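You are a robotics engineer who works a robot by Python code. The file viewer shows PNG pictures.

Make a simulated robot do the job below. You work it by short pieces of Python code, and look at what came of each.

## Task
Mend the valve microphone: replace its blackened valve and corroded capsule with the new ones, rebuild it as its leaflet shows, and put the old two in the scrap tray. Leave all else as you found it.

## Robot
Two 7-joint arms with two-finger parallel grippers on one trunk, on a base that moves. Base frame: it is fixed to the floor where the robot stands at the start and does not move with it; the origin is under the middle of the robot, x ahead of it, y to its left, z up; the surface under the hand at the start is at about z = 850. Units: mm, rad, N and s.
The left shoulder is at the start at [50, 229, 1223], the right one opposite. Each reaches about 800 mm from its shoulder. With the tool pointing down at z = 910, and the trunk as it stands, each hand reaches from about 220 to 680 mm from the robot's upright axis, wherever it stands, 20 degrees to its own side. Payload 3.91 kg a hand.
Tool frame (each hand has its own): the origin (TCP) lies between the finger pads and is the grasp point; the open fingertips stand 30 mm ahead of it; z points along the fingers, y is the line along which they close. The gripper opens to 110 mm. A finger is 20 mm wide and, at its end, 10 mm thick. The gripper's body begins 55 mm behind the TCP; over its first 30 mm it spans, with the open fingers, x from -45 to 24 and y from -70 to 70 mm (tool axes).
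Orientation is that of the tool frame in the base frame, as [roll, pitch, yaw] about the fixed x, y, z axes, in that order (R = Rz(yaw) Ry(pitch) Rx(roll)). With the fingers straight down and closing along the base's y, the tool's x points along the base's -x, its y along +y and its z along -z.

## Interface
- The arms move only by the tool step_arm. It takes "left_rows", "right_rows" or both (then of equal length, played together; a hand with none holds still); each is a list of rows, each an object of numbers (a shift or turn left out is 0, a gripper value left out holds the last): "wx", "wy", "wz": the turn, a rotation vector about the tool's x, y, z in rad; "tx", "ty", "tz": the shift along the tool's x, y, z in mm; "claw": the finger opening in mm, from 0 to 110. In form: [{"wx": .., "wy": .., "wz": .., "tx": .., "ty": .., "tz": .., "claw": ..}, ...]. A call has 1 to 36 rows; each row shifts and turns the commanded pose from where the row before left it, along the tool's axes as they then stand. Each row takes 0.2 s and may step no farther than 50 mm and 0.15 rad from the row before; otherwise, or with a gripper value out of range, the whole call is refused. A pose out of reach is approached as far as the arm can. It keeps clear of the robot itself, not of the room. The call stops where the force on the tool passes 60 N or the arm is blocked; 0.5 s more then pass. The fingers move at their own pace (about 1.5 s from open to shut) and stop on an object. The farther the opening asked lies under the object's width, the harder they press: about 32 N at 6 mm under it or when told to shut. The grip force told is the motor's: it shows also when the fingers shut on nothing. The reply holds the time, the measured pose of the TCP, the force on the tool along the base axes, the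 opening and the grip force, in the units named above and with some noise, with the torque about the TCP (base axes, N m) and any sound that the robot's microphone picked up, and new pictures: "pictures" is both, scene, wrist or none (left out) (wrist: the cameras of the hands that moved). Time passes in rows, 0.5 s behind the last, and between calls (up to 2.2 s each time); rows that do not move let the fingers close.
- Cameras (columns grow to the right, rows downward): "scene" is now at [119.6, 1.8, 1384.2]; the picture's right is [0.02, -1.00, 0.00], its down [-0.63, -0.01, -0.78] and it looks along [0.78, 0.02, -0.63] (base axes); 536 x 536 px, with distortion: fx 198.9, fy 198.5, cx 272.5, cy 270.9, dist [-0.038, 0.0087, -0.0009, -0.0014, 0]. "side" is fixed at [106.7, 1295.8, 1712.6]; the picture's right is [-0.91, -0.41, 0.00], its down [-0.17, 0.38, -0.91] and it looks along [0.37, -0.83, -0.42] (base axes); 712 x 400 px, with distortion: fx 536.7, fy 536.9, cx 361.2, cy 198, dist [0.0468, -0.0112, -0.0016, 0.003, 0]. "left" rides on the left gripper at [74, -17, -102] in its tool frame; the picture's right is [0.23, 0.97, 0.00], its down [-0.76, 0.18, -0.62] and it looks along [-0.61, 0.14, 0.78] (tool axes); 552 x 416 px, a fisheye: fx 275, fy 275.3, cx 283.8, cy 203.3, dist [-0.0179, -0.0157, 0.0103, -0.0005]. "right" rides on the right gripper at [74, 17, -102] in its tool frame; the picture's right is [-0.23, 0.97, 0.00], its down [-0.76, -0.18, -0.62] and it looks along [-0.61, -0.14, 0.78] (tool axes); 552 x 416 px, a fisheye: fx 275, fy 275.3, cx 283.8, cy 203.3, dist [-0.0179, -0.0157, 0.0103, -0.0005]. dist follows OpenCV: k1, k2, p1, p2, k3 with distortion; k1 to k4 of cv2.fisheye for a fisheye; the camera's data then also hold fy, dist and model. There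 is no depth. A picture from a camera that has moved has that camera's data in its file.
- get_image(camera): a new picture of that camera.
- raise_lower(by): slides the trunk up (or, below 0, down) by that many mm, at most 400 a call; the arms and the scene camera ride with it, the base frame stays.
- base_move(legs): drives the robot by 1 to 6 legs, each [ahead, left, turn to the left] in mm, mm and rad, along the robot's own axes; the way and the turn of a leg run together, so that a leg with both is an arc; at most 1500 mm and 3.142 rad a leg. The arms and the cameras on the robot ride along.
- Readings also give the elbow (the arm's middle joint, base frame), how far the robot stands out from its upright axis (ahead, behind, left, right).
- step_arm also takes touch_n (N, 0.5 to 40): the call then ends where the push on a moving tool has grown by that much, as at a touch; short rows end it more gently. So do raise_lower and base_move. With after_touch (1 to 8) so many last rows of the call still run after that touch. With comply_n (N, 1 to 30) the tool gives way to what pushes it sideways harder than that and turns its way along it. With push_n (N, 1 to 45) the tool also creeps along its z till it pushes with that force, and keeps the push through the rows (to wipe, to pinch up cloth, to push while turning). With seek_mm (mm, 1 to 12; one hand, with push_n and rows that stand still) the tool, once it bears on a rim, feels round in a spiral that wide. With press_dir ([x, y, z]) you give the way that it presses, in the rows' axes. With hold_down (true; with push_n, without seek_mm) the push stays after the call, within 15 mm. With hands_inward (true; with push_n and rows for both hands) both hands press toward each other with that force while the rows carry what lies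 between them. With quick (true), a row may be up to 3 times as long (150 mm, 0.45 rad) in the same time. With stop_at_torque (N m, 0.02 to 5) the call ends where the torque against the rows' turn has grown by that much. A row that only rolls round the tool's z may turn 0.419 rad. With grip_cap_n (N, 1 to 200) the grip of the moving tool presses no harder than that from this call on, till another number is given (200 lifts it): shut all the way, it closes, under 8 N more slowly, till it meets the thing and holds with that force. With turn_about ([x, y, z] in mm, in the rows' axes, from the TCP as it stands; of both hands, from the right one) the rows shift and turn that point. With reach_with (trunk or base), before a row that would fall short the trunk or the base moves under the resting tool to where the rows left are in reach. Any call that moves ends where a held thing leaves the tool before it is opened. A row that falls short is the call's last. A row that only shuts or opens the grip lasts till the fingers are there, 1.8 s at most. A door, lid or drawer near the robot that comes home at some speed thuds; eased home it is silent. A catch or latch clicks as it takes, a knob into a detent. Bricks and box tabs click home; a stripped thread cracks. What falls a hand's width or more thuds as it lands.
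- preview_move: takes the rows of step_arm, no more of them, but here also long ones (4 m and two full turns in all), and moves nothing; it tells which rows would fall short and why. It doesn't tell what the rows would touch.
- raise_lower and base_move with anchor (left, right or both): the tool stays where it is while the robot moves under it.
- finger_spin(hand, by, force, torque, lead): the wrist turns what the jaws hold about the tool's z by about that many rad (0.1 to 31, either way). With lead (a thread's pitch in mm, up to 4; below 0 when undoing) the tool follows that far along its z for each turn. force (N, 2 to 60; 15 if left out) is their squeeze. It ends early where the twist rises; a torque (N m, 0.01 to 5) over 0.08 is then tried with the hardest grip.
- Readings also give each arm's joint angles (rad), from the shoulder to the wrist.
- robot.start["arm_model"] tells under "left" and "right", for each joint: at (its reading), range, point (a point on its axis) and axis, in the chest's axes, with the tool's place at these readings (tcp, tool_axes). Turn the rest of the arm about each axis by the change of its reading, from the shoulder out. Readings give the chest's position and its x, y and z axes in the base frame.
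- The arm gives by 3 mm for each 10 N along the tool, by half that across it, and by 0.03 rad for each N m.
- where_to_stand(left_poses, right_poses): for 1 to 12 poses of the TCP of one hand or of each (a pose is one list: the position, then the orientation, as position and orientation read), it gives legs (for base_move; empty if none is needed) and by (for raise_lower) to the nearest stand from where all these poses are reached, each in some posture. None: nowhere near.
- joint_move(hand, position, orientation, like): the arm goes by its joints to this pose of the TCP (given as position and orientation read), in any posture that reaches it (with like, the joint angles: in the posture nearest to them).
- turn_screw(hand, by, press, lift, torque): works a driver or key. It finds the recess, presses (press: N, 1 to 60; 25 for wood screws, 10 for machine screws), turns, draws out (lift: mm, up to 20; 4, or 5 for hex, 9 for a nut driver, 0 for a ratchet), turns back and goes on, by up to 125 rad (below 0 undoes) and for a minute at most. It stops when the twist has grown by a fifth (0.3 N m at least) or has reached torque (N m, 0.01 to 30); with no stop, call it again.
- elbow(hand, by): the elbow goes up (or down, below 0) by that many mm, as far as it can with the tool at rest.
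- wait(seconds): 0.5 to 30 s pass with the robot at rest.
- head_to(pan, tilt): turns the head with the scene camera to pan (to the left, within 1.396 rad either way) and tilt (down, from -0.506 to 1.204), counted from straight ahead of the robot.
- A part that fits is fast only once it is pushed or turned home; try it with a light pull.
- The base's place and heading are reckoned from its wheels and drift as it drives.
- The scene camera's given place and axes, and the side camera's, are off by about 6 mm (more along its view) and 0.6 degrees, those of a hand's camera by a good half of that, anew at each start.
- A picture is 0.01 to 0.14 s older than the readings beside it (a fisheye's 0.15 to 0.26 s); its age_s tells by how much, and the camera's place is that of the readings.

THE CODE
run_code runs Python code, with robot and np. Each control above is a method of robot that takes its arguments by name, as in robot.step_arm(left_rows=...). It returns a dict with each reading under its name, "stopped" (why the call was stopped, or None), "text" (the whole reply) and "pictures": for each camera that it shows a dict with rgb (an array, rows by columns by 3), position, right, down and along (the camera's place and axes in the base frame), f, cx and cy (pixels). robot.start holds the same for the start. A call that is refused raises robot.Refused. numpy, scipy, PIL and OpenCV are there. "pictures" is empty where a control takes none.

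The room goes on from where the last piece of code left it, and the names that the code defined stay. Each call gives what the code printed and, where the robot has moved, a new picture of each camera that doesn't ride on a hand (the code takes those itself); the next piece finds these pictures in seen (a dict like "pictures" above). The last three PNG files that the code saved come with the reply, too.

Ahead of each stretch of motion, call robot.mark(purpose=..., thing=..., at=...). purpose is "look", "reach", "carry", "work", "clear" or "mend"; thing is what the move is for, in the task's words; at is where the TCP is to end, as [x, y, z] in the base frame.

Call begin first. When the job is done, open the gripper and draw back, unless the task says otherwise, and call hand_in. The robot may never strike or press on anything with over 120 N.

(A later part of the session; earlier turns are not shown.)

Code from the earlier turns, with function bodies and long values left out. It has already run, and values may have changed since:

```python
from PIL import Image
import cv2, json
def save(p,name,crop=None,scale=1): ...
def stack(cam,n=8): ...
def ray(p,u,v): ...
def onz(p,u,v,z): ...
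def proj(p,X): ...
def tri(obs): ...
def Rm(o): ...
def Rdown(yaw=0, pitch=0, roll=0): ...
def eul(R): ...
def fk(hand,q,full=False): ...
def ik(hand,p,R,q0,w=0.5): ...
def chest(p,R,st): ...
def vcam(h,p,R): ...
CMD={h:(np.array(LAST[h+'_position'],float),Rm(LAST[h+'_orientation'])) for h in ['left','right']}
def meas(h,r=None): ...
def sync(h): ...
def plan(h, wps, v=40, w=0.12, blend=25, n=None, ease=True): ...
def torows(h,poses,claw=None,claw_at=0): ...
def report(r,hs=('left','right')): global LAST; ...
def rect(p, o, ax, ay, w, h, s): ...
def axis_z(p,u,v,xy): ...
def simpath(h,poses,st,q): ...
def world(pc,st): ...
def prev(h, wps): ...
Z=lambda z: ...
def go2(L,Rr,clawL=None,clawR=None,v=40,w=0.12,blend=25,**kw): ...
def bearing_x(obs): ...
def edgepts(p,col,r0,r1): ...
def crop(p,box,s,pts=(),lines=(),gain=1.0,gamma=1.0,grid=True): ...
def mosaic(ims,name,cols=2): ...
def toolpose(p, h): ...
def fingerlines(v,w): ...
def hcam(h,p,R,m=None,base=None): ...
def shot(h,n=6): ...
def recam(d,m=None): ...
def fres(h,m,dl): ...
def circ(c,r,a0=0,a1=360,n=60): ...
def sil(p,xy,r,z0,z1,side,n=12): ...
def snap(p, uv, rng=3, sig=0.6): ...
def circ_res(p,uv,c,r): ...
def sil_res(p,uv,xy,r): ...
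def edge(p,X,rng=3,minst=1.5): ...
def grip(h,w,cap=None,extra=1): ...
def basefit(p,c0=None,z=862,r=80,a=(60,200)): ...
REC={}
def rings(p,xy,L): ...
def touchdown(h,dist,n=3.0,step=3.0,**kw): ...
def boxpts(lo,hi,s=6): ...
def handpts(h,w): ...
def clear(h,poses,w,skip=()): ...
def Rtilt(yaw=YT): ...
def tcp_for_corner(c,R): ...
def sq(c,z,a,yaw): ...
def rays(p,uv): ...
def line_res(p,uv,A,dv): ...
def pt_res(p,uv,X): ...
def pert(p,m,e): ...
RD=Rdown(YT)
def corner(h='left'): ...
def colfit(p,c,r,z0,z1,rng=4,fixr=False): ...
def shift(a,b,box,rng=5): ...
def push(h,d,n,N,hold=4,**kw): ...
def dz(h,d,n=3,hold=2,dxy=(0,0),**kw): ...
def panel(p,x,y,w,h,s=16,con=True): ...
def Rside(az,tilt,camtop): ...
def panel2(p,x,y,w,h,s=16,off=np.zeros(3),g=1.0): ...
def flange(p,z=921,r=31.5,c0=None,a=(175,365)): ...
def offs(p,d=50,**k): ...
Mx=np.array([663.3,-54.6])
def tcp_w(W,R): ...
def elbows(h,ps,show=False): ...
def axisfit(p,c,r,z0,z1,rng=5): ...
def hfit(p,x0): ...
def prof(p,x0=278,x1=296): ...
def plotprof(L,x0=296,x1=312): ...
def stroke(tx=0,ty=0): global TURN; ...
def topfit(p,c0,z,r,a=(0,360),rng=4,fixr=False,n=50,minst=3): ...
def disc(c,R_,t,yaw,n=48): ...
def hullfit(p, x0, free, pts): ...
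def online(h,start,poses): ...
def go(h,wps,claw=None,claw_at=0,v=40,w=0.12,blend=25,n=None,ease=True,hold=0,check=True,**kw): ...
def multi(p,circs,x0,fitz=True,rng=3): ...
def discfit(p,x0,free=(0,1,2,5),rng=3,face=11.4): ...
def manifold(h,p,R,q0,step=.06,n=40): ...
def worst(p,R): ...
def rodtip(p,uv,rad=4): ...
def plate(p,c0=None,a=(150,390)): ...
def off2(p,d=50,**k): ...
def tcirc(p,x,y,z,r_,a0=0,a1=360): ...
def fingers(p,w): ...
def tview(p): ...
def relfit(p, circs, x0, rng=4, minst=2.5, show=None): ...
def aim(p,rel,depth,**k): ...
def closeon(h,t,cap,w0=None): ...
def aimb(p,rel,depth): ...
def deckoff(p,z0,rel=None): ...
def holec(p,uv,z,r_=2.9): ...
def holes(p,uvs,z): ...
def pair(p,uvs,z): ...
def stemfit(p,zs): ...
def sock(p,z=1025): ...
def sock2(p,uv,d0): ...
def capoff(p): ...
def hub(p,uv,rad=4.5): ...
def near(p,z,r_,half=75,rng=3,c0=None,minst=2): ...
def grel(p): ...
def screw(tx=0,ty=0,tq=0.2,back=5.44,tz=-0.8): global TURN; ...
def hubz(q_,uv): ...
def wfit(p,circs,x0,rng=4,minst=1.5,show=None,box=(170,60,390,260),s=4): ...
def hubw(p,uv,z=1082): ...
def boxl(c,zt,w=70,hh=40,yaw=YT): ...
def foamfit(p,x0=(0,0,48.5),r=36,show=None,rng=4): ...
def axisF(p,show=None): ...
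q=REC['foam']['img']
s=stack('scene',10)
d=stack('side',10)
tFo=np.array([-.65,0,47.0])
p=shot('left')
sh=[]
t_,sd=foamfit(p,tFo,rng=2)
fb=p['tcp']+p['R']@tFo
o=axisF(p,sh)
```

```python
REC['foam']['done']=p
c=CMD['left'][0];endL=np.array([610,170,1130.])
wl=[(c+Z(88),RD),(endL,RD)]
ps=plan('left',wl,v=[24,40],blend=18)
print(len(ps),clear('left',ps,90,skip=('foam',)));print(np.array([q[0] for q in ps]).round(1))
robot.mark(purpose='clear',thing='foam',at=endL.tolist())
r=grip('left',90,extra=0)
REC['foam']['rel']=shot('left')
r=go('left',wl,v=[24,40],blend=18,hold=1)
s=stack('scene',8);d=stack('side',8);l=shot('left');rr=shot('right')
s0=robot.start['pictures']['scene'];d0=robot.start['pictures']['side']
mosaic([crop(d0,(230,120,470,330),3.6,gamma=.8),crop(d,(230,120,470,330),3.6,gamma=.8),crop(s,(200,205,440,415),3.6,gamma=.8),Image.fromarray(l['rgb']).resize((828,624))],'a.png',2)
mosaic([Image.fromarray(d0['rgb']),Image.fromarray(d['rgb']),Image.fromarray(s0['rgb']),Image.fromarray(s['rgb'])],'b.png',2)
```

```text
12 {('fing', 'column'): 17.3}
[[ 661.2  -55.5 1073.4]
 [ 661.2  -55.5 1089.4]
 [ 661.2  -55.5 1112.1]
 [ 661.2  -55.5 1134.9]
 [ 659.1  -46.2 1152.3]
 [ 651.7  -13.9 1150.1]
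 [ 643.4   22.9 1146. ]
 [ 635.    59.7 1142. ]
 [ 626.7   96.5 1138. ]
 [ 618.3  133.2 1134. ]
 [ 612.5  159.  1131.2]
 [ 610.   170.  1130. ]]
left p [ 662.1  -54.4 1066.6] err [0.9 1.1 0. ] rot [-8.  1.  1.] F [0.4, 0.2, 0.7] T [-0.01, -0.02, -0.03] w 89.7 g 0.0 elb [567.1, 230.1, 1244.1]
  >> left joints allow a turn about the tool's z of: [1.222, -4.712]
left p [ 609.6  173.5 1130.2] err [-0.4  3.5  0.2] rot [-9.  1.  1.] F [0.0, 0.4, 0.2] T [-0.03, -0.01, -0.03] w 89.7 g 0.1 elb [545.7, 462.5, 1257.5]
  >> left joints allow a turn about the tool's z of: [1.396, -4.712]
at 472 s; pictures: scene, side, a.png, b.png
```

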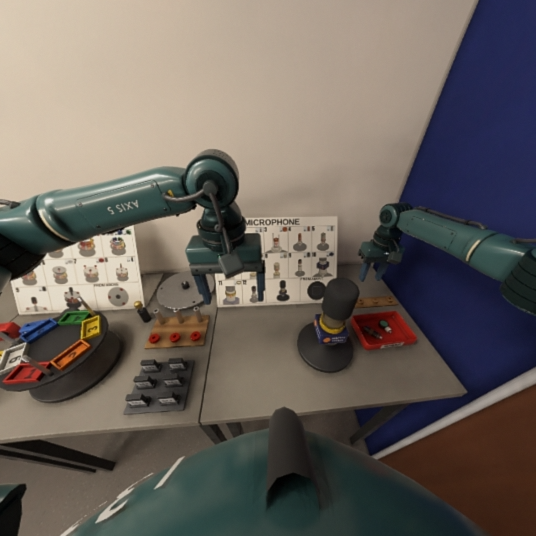

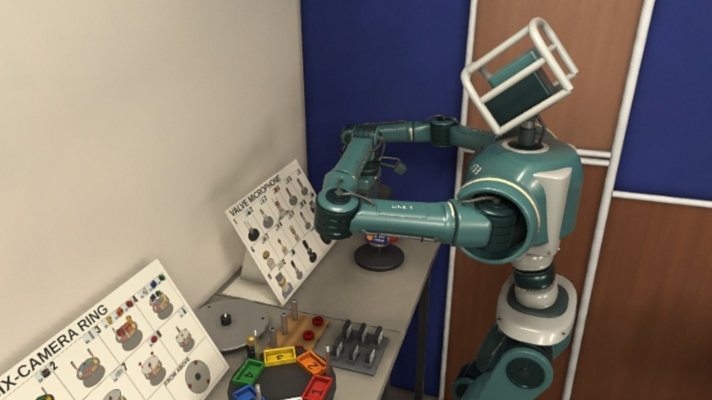

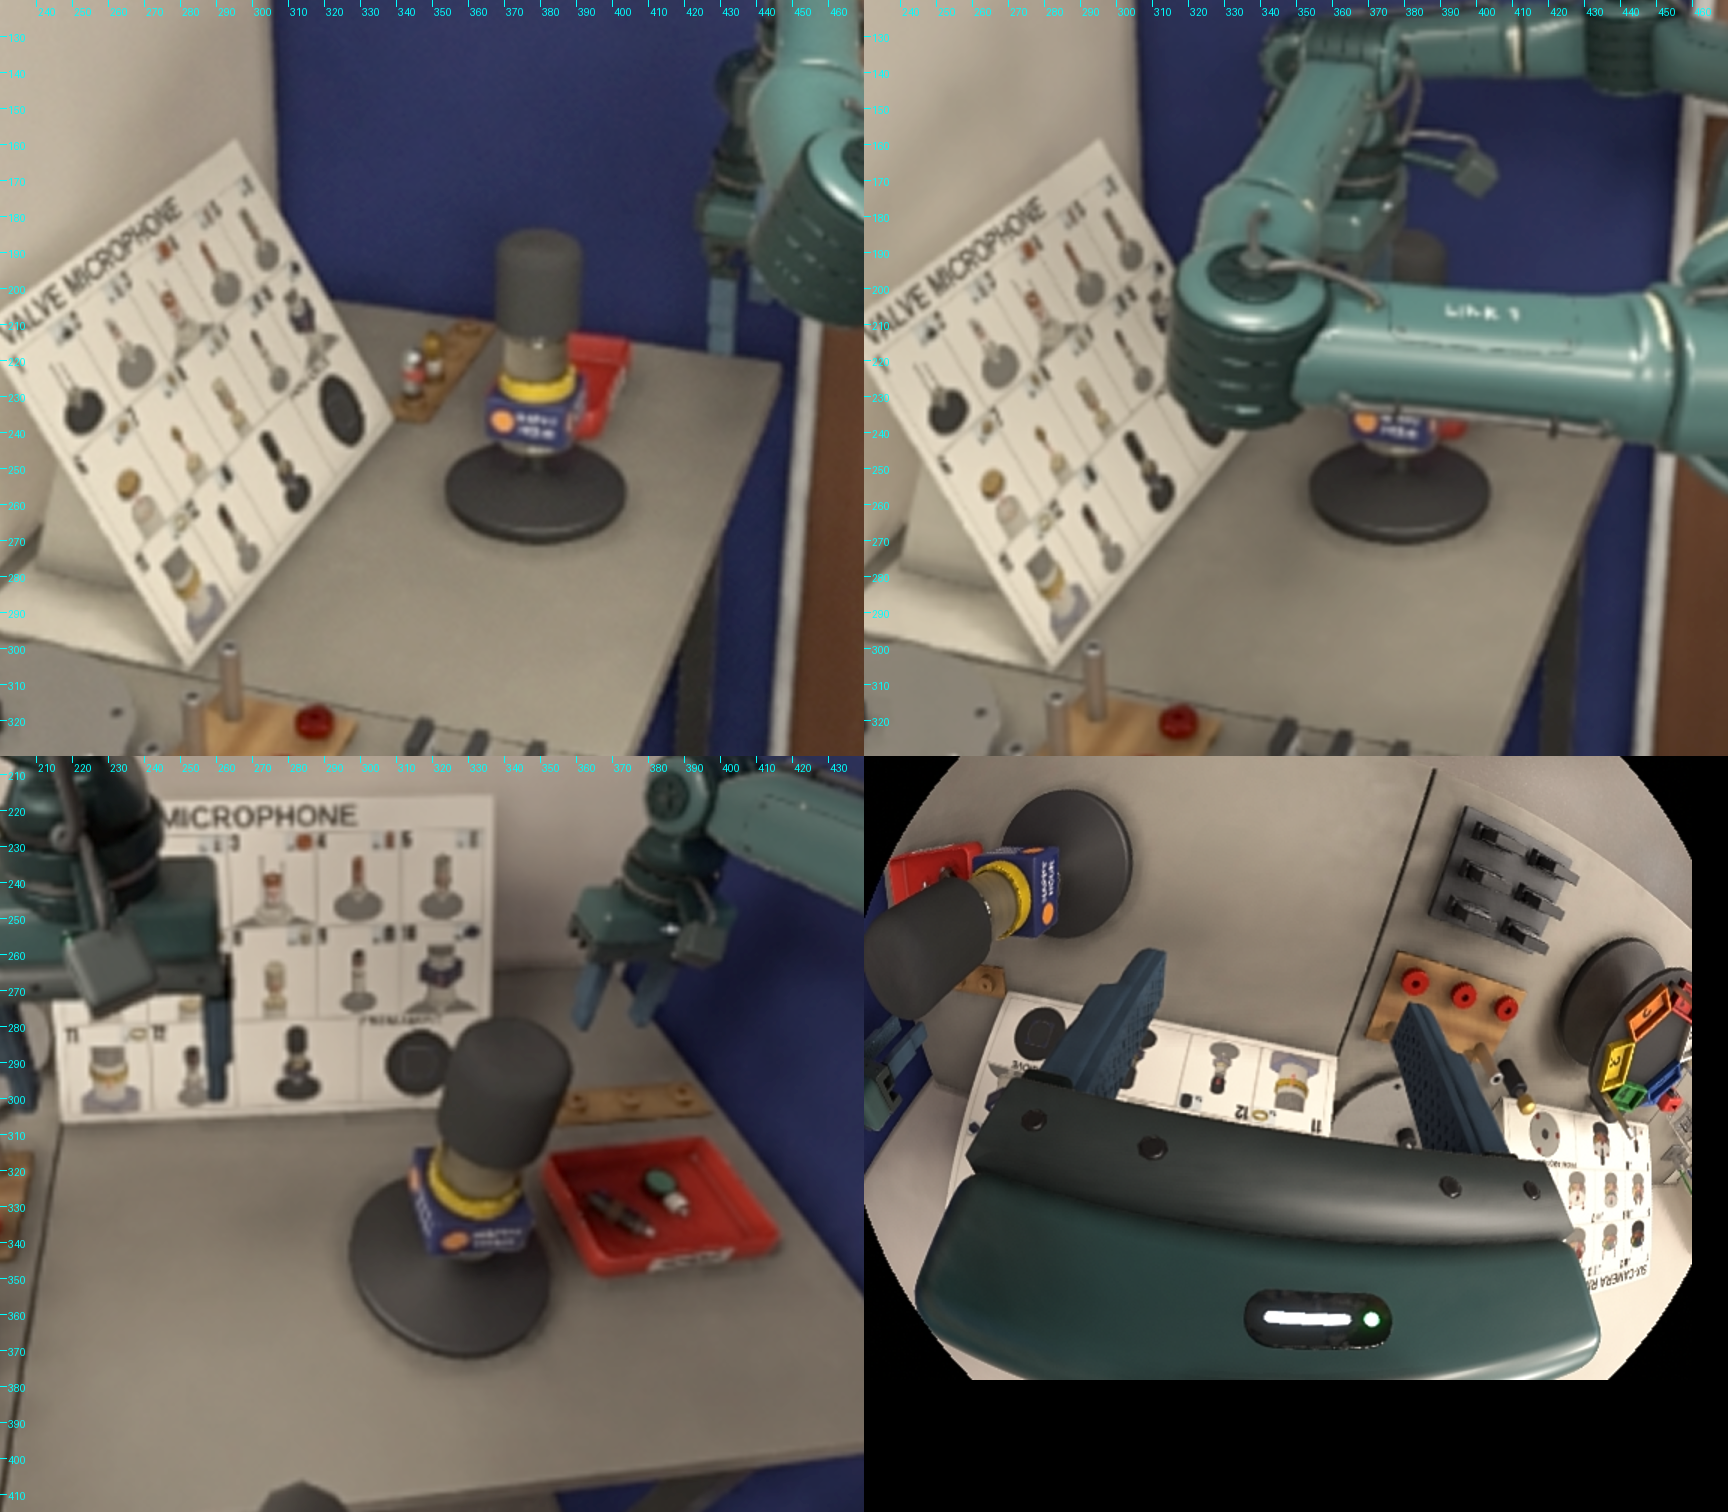

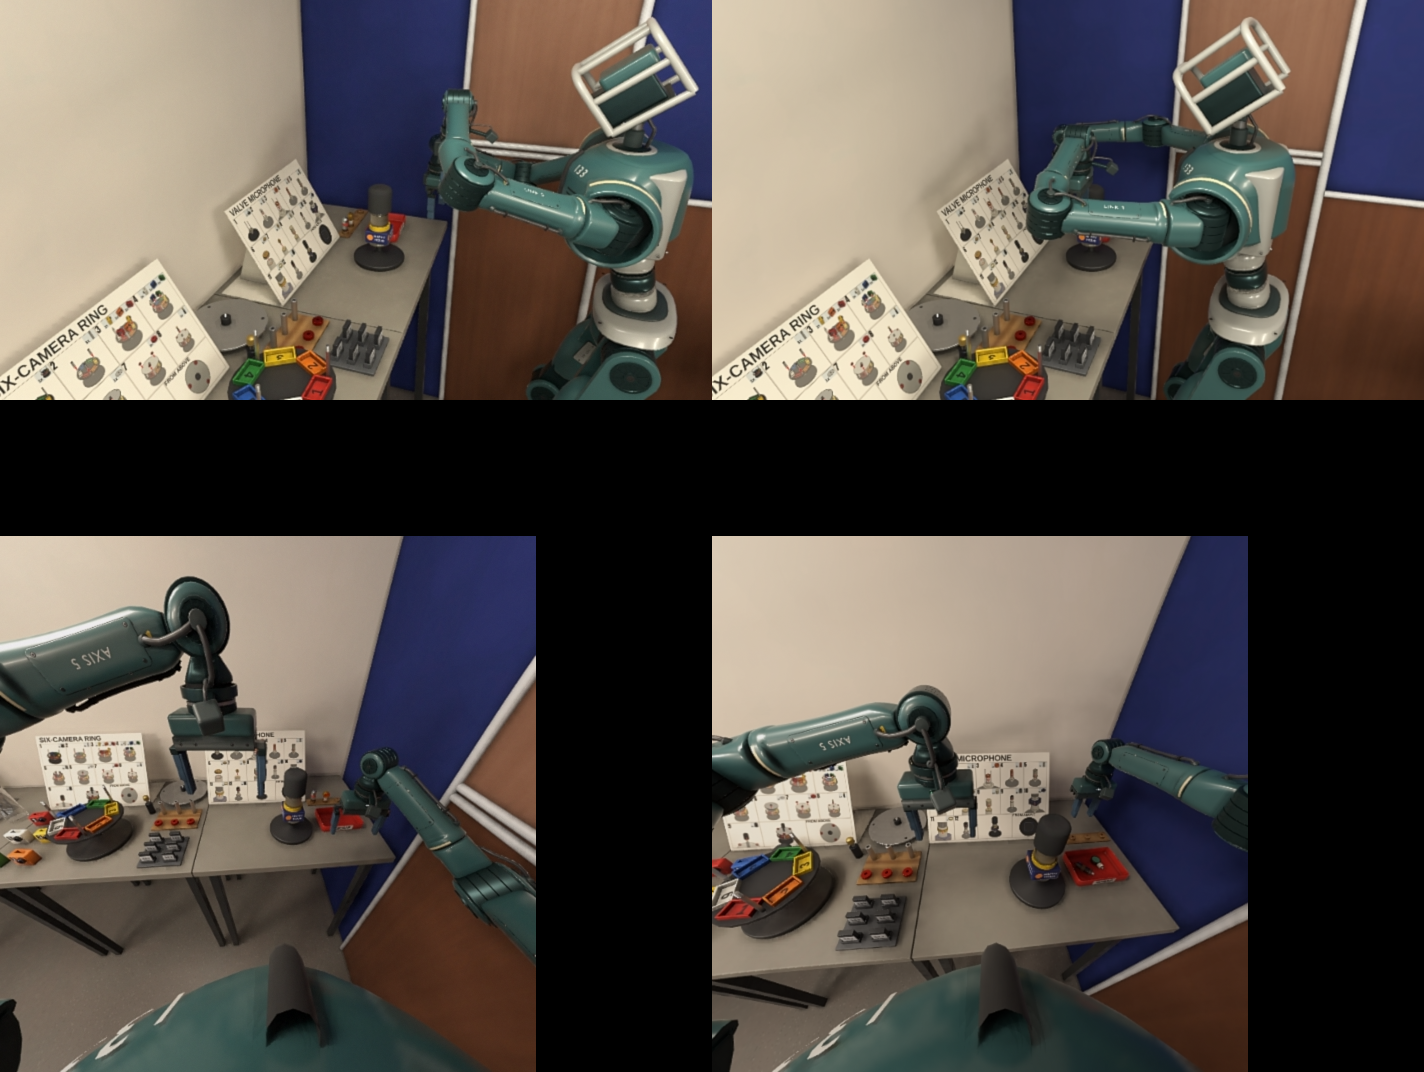

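```python
g0=d0['rgb'].astype(float);g1=d['rgb'].astype(float)
for nm,g in(('start',g0),('now',g1)):
    b=(g[176:194,380:386,2]-g[176:194,380:386,0]).mean(1);m=(b[:3].mean()+b[-3:].mean())/2
    i=np.where(b<m)[0][0];print(nm,'foam top row',round(176+i-1+(b[i-1]-m)/(b[i-1]-b[i]),2))
df=np.abs(cv2.GaussianBlur(g0,(0,0),1)-cv2.GaussianBlur(g1*g0.mean()/g1.mean(),(0,0),1)).max(2)
mosaic([Image.fromarray(np.clip(df*4,0,255).astype('uint8')).resize((1424,800)).convert('RGB')],'a.png',1)
mosaic([crop(s,(340,295,430,360),9,gamma=.8),crop(l,(0,10,190,190),4,gamma=.7)],'b.png',2)
```

```text
start foam top row 183.6
now foam top row 183.78
at 472 s; pictures: a.png, b.png
```

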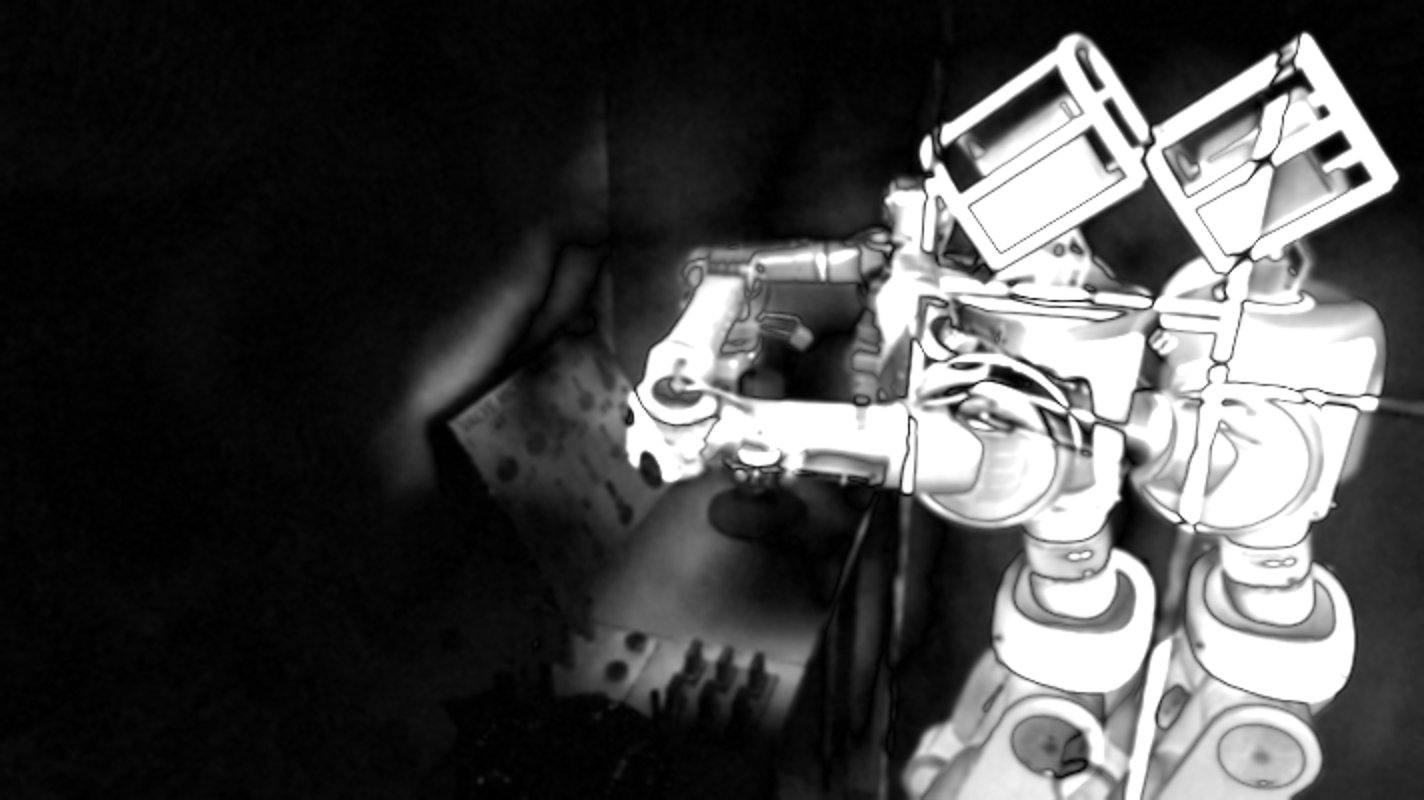

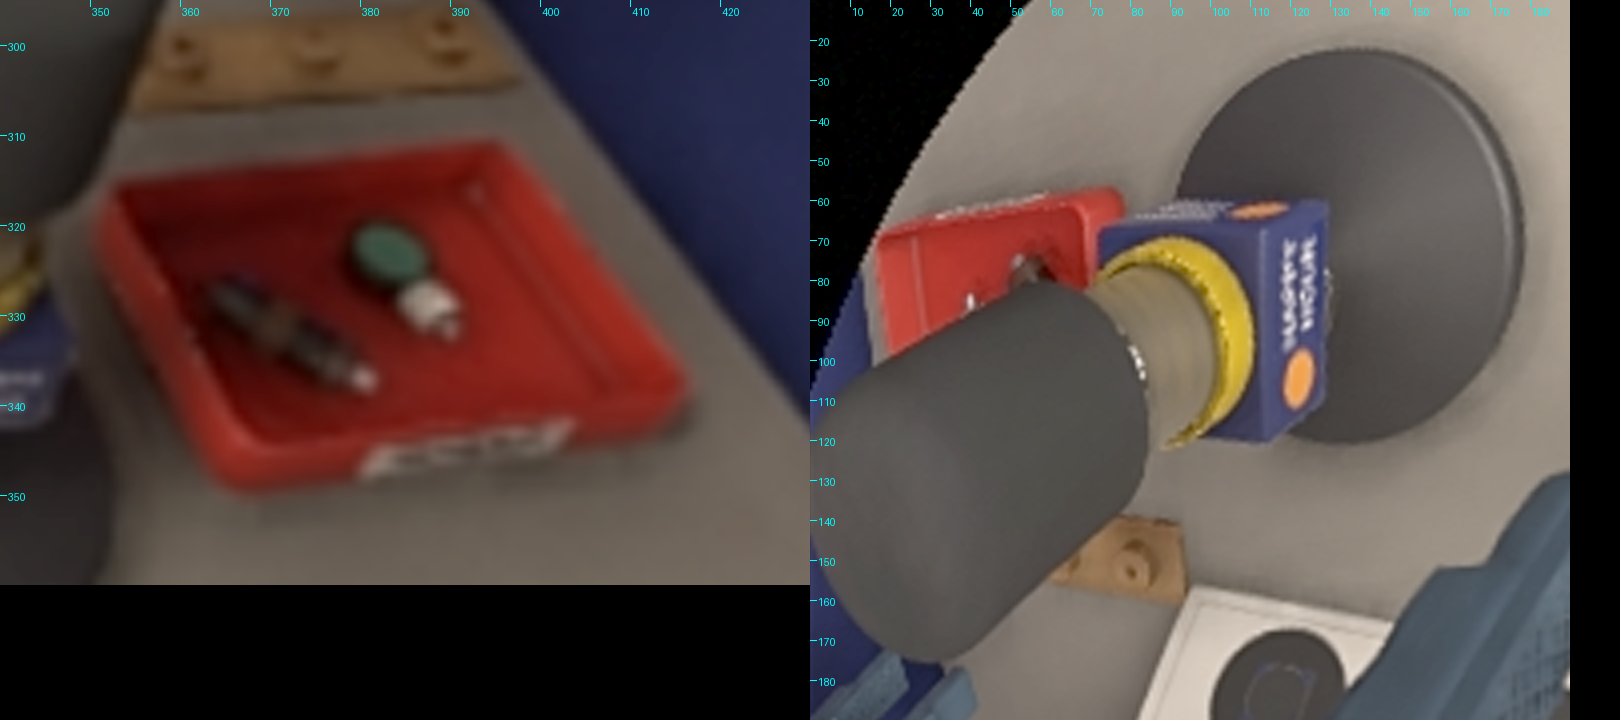

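Request:
hand_in()

```text
Handed in.
```

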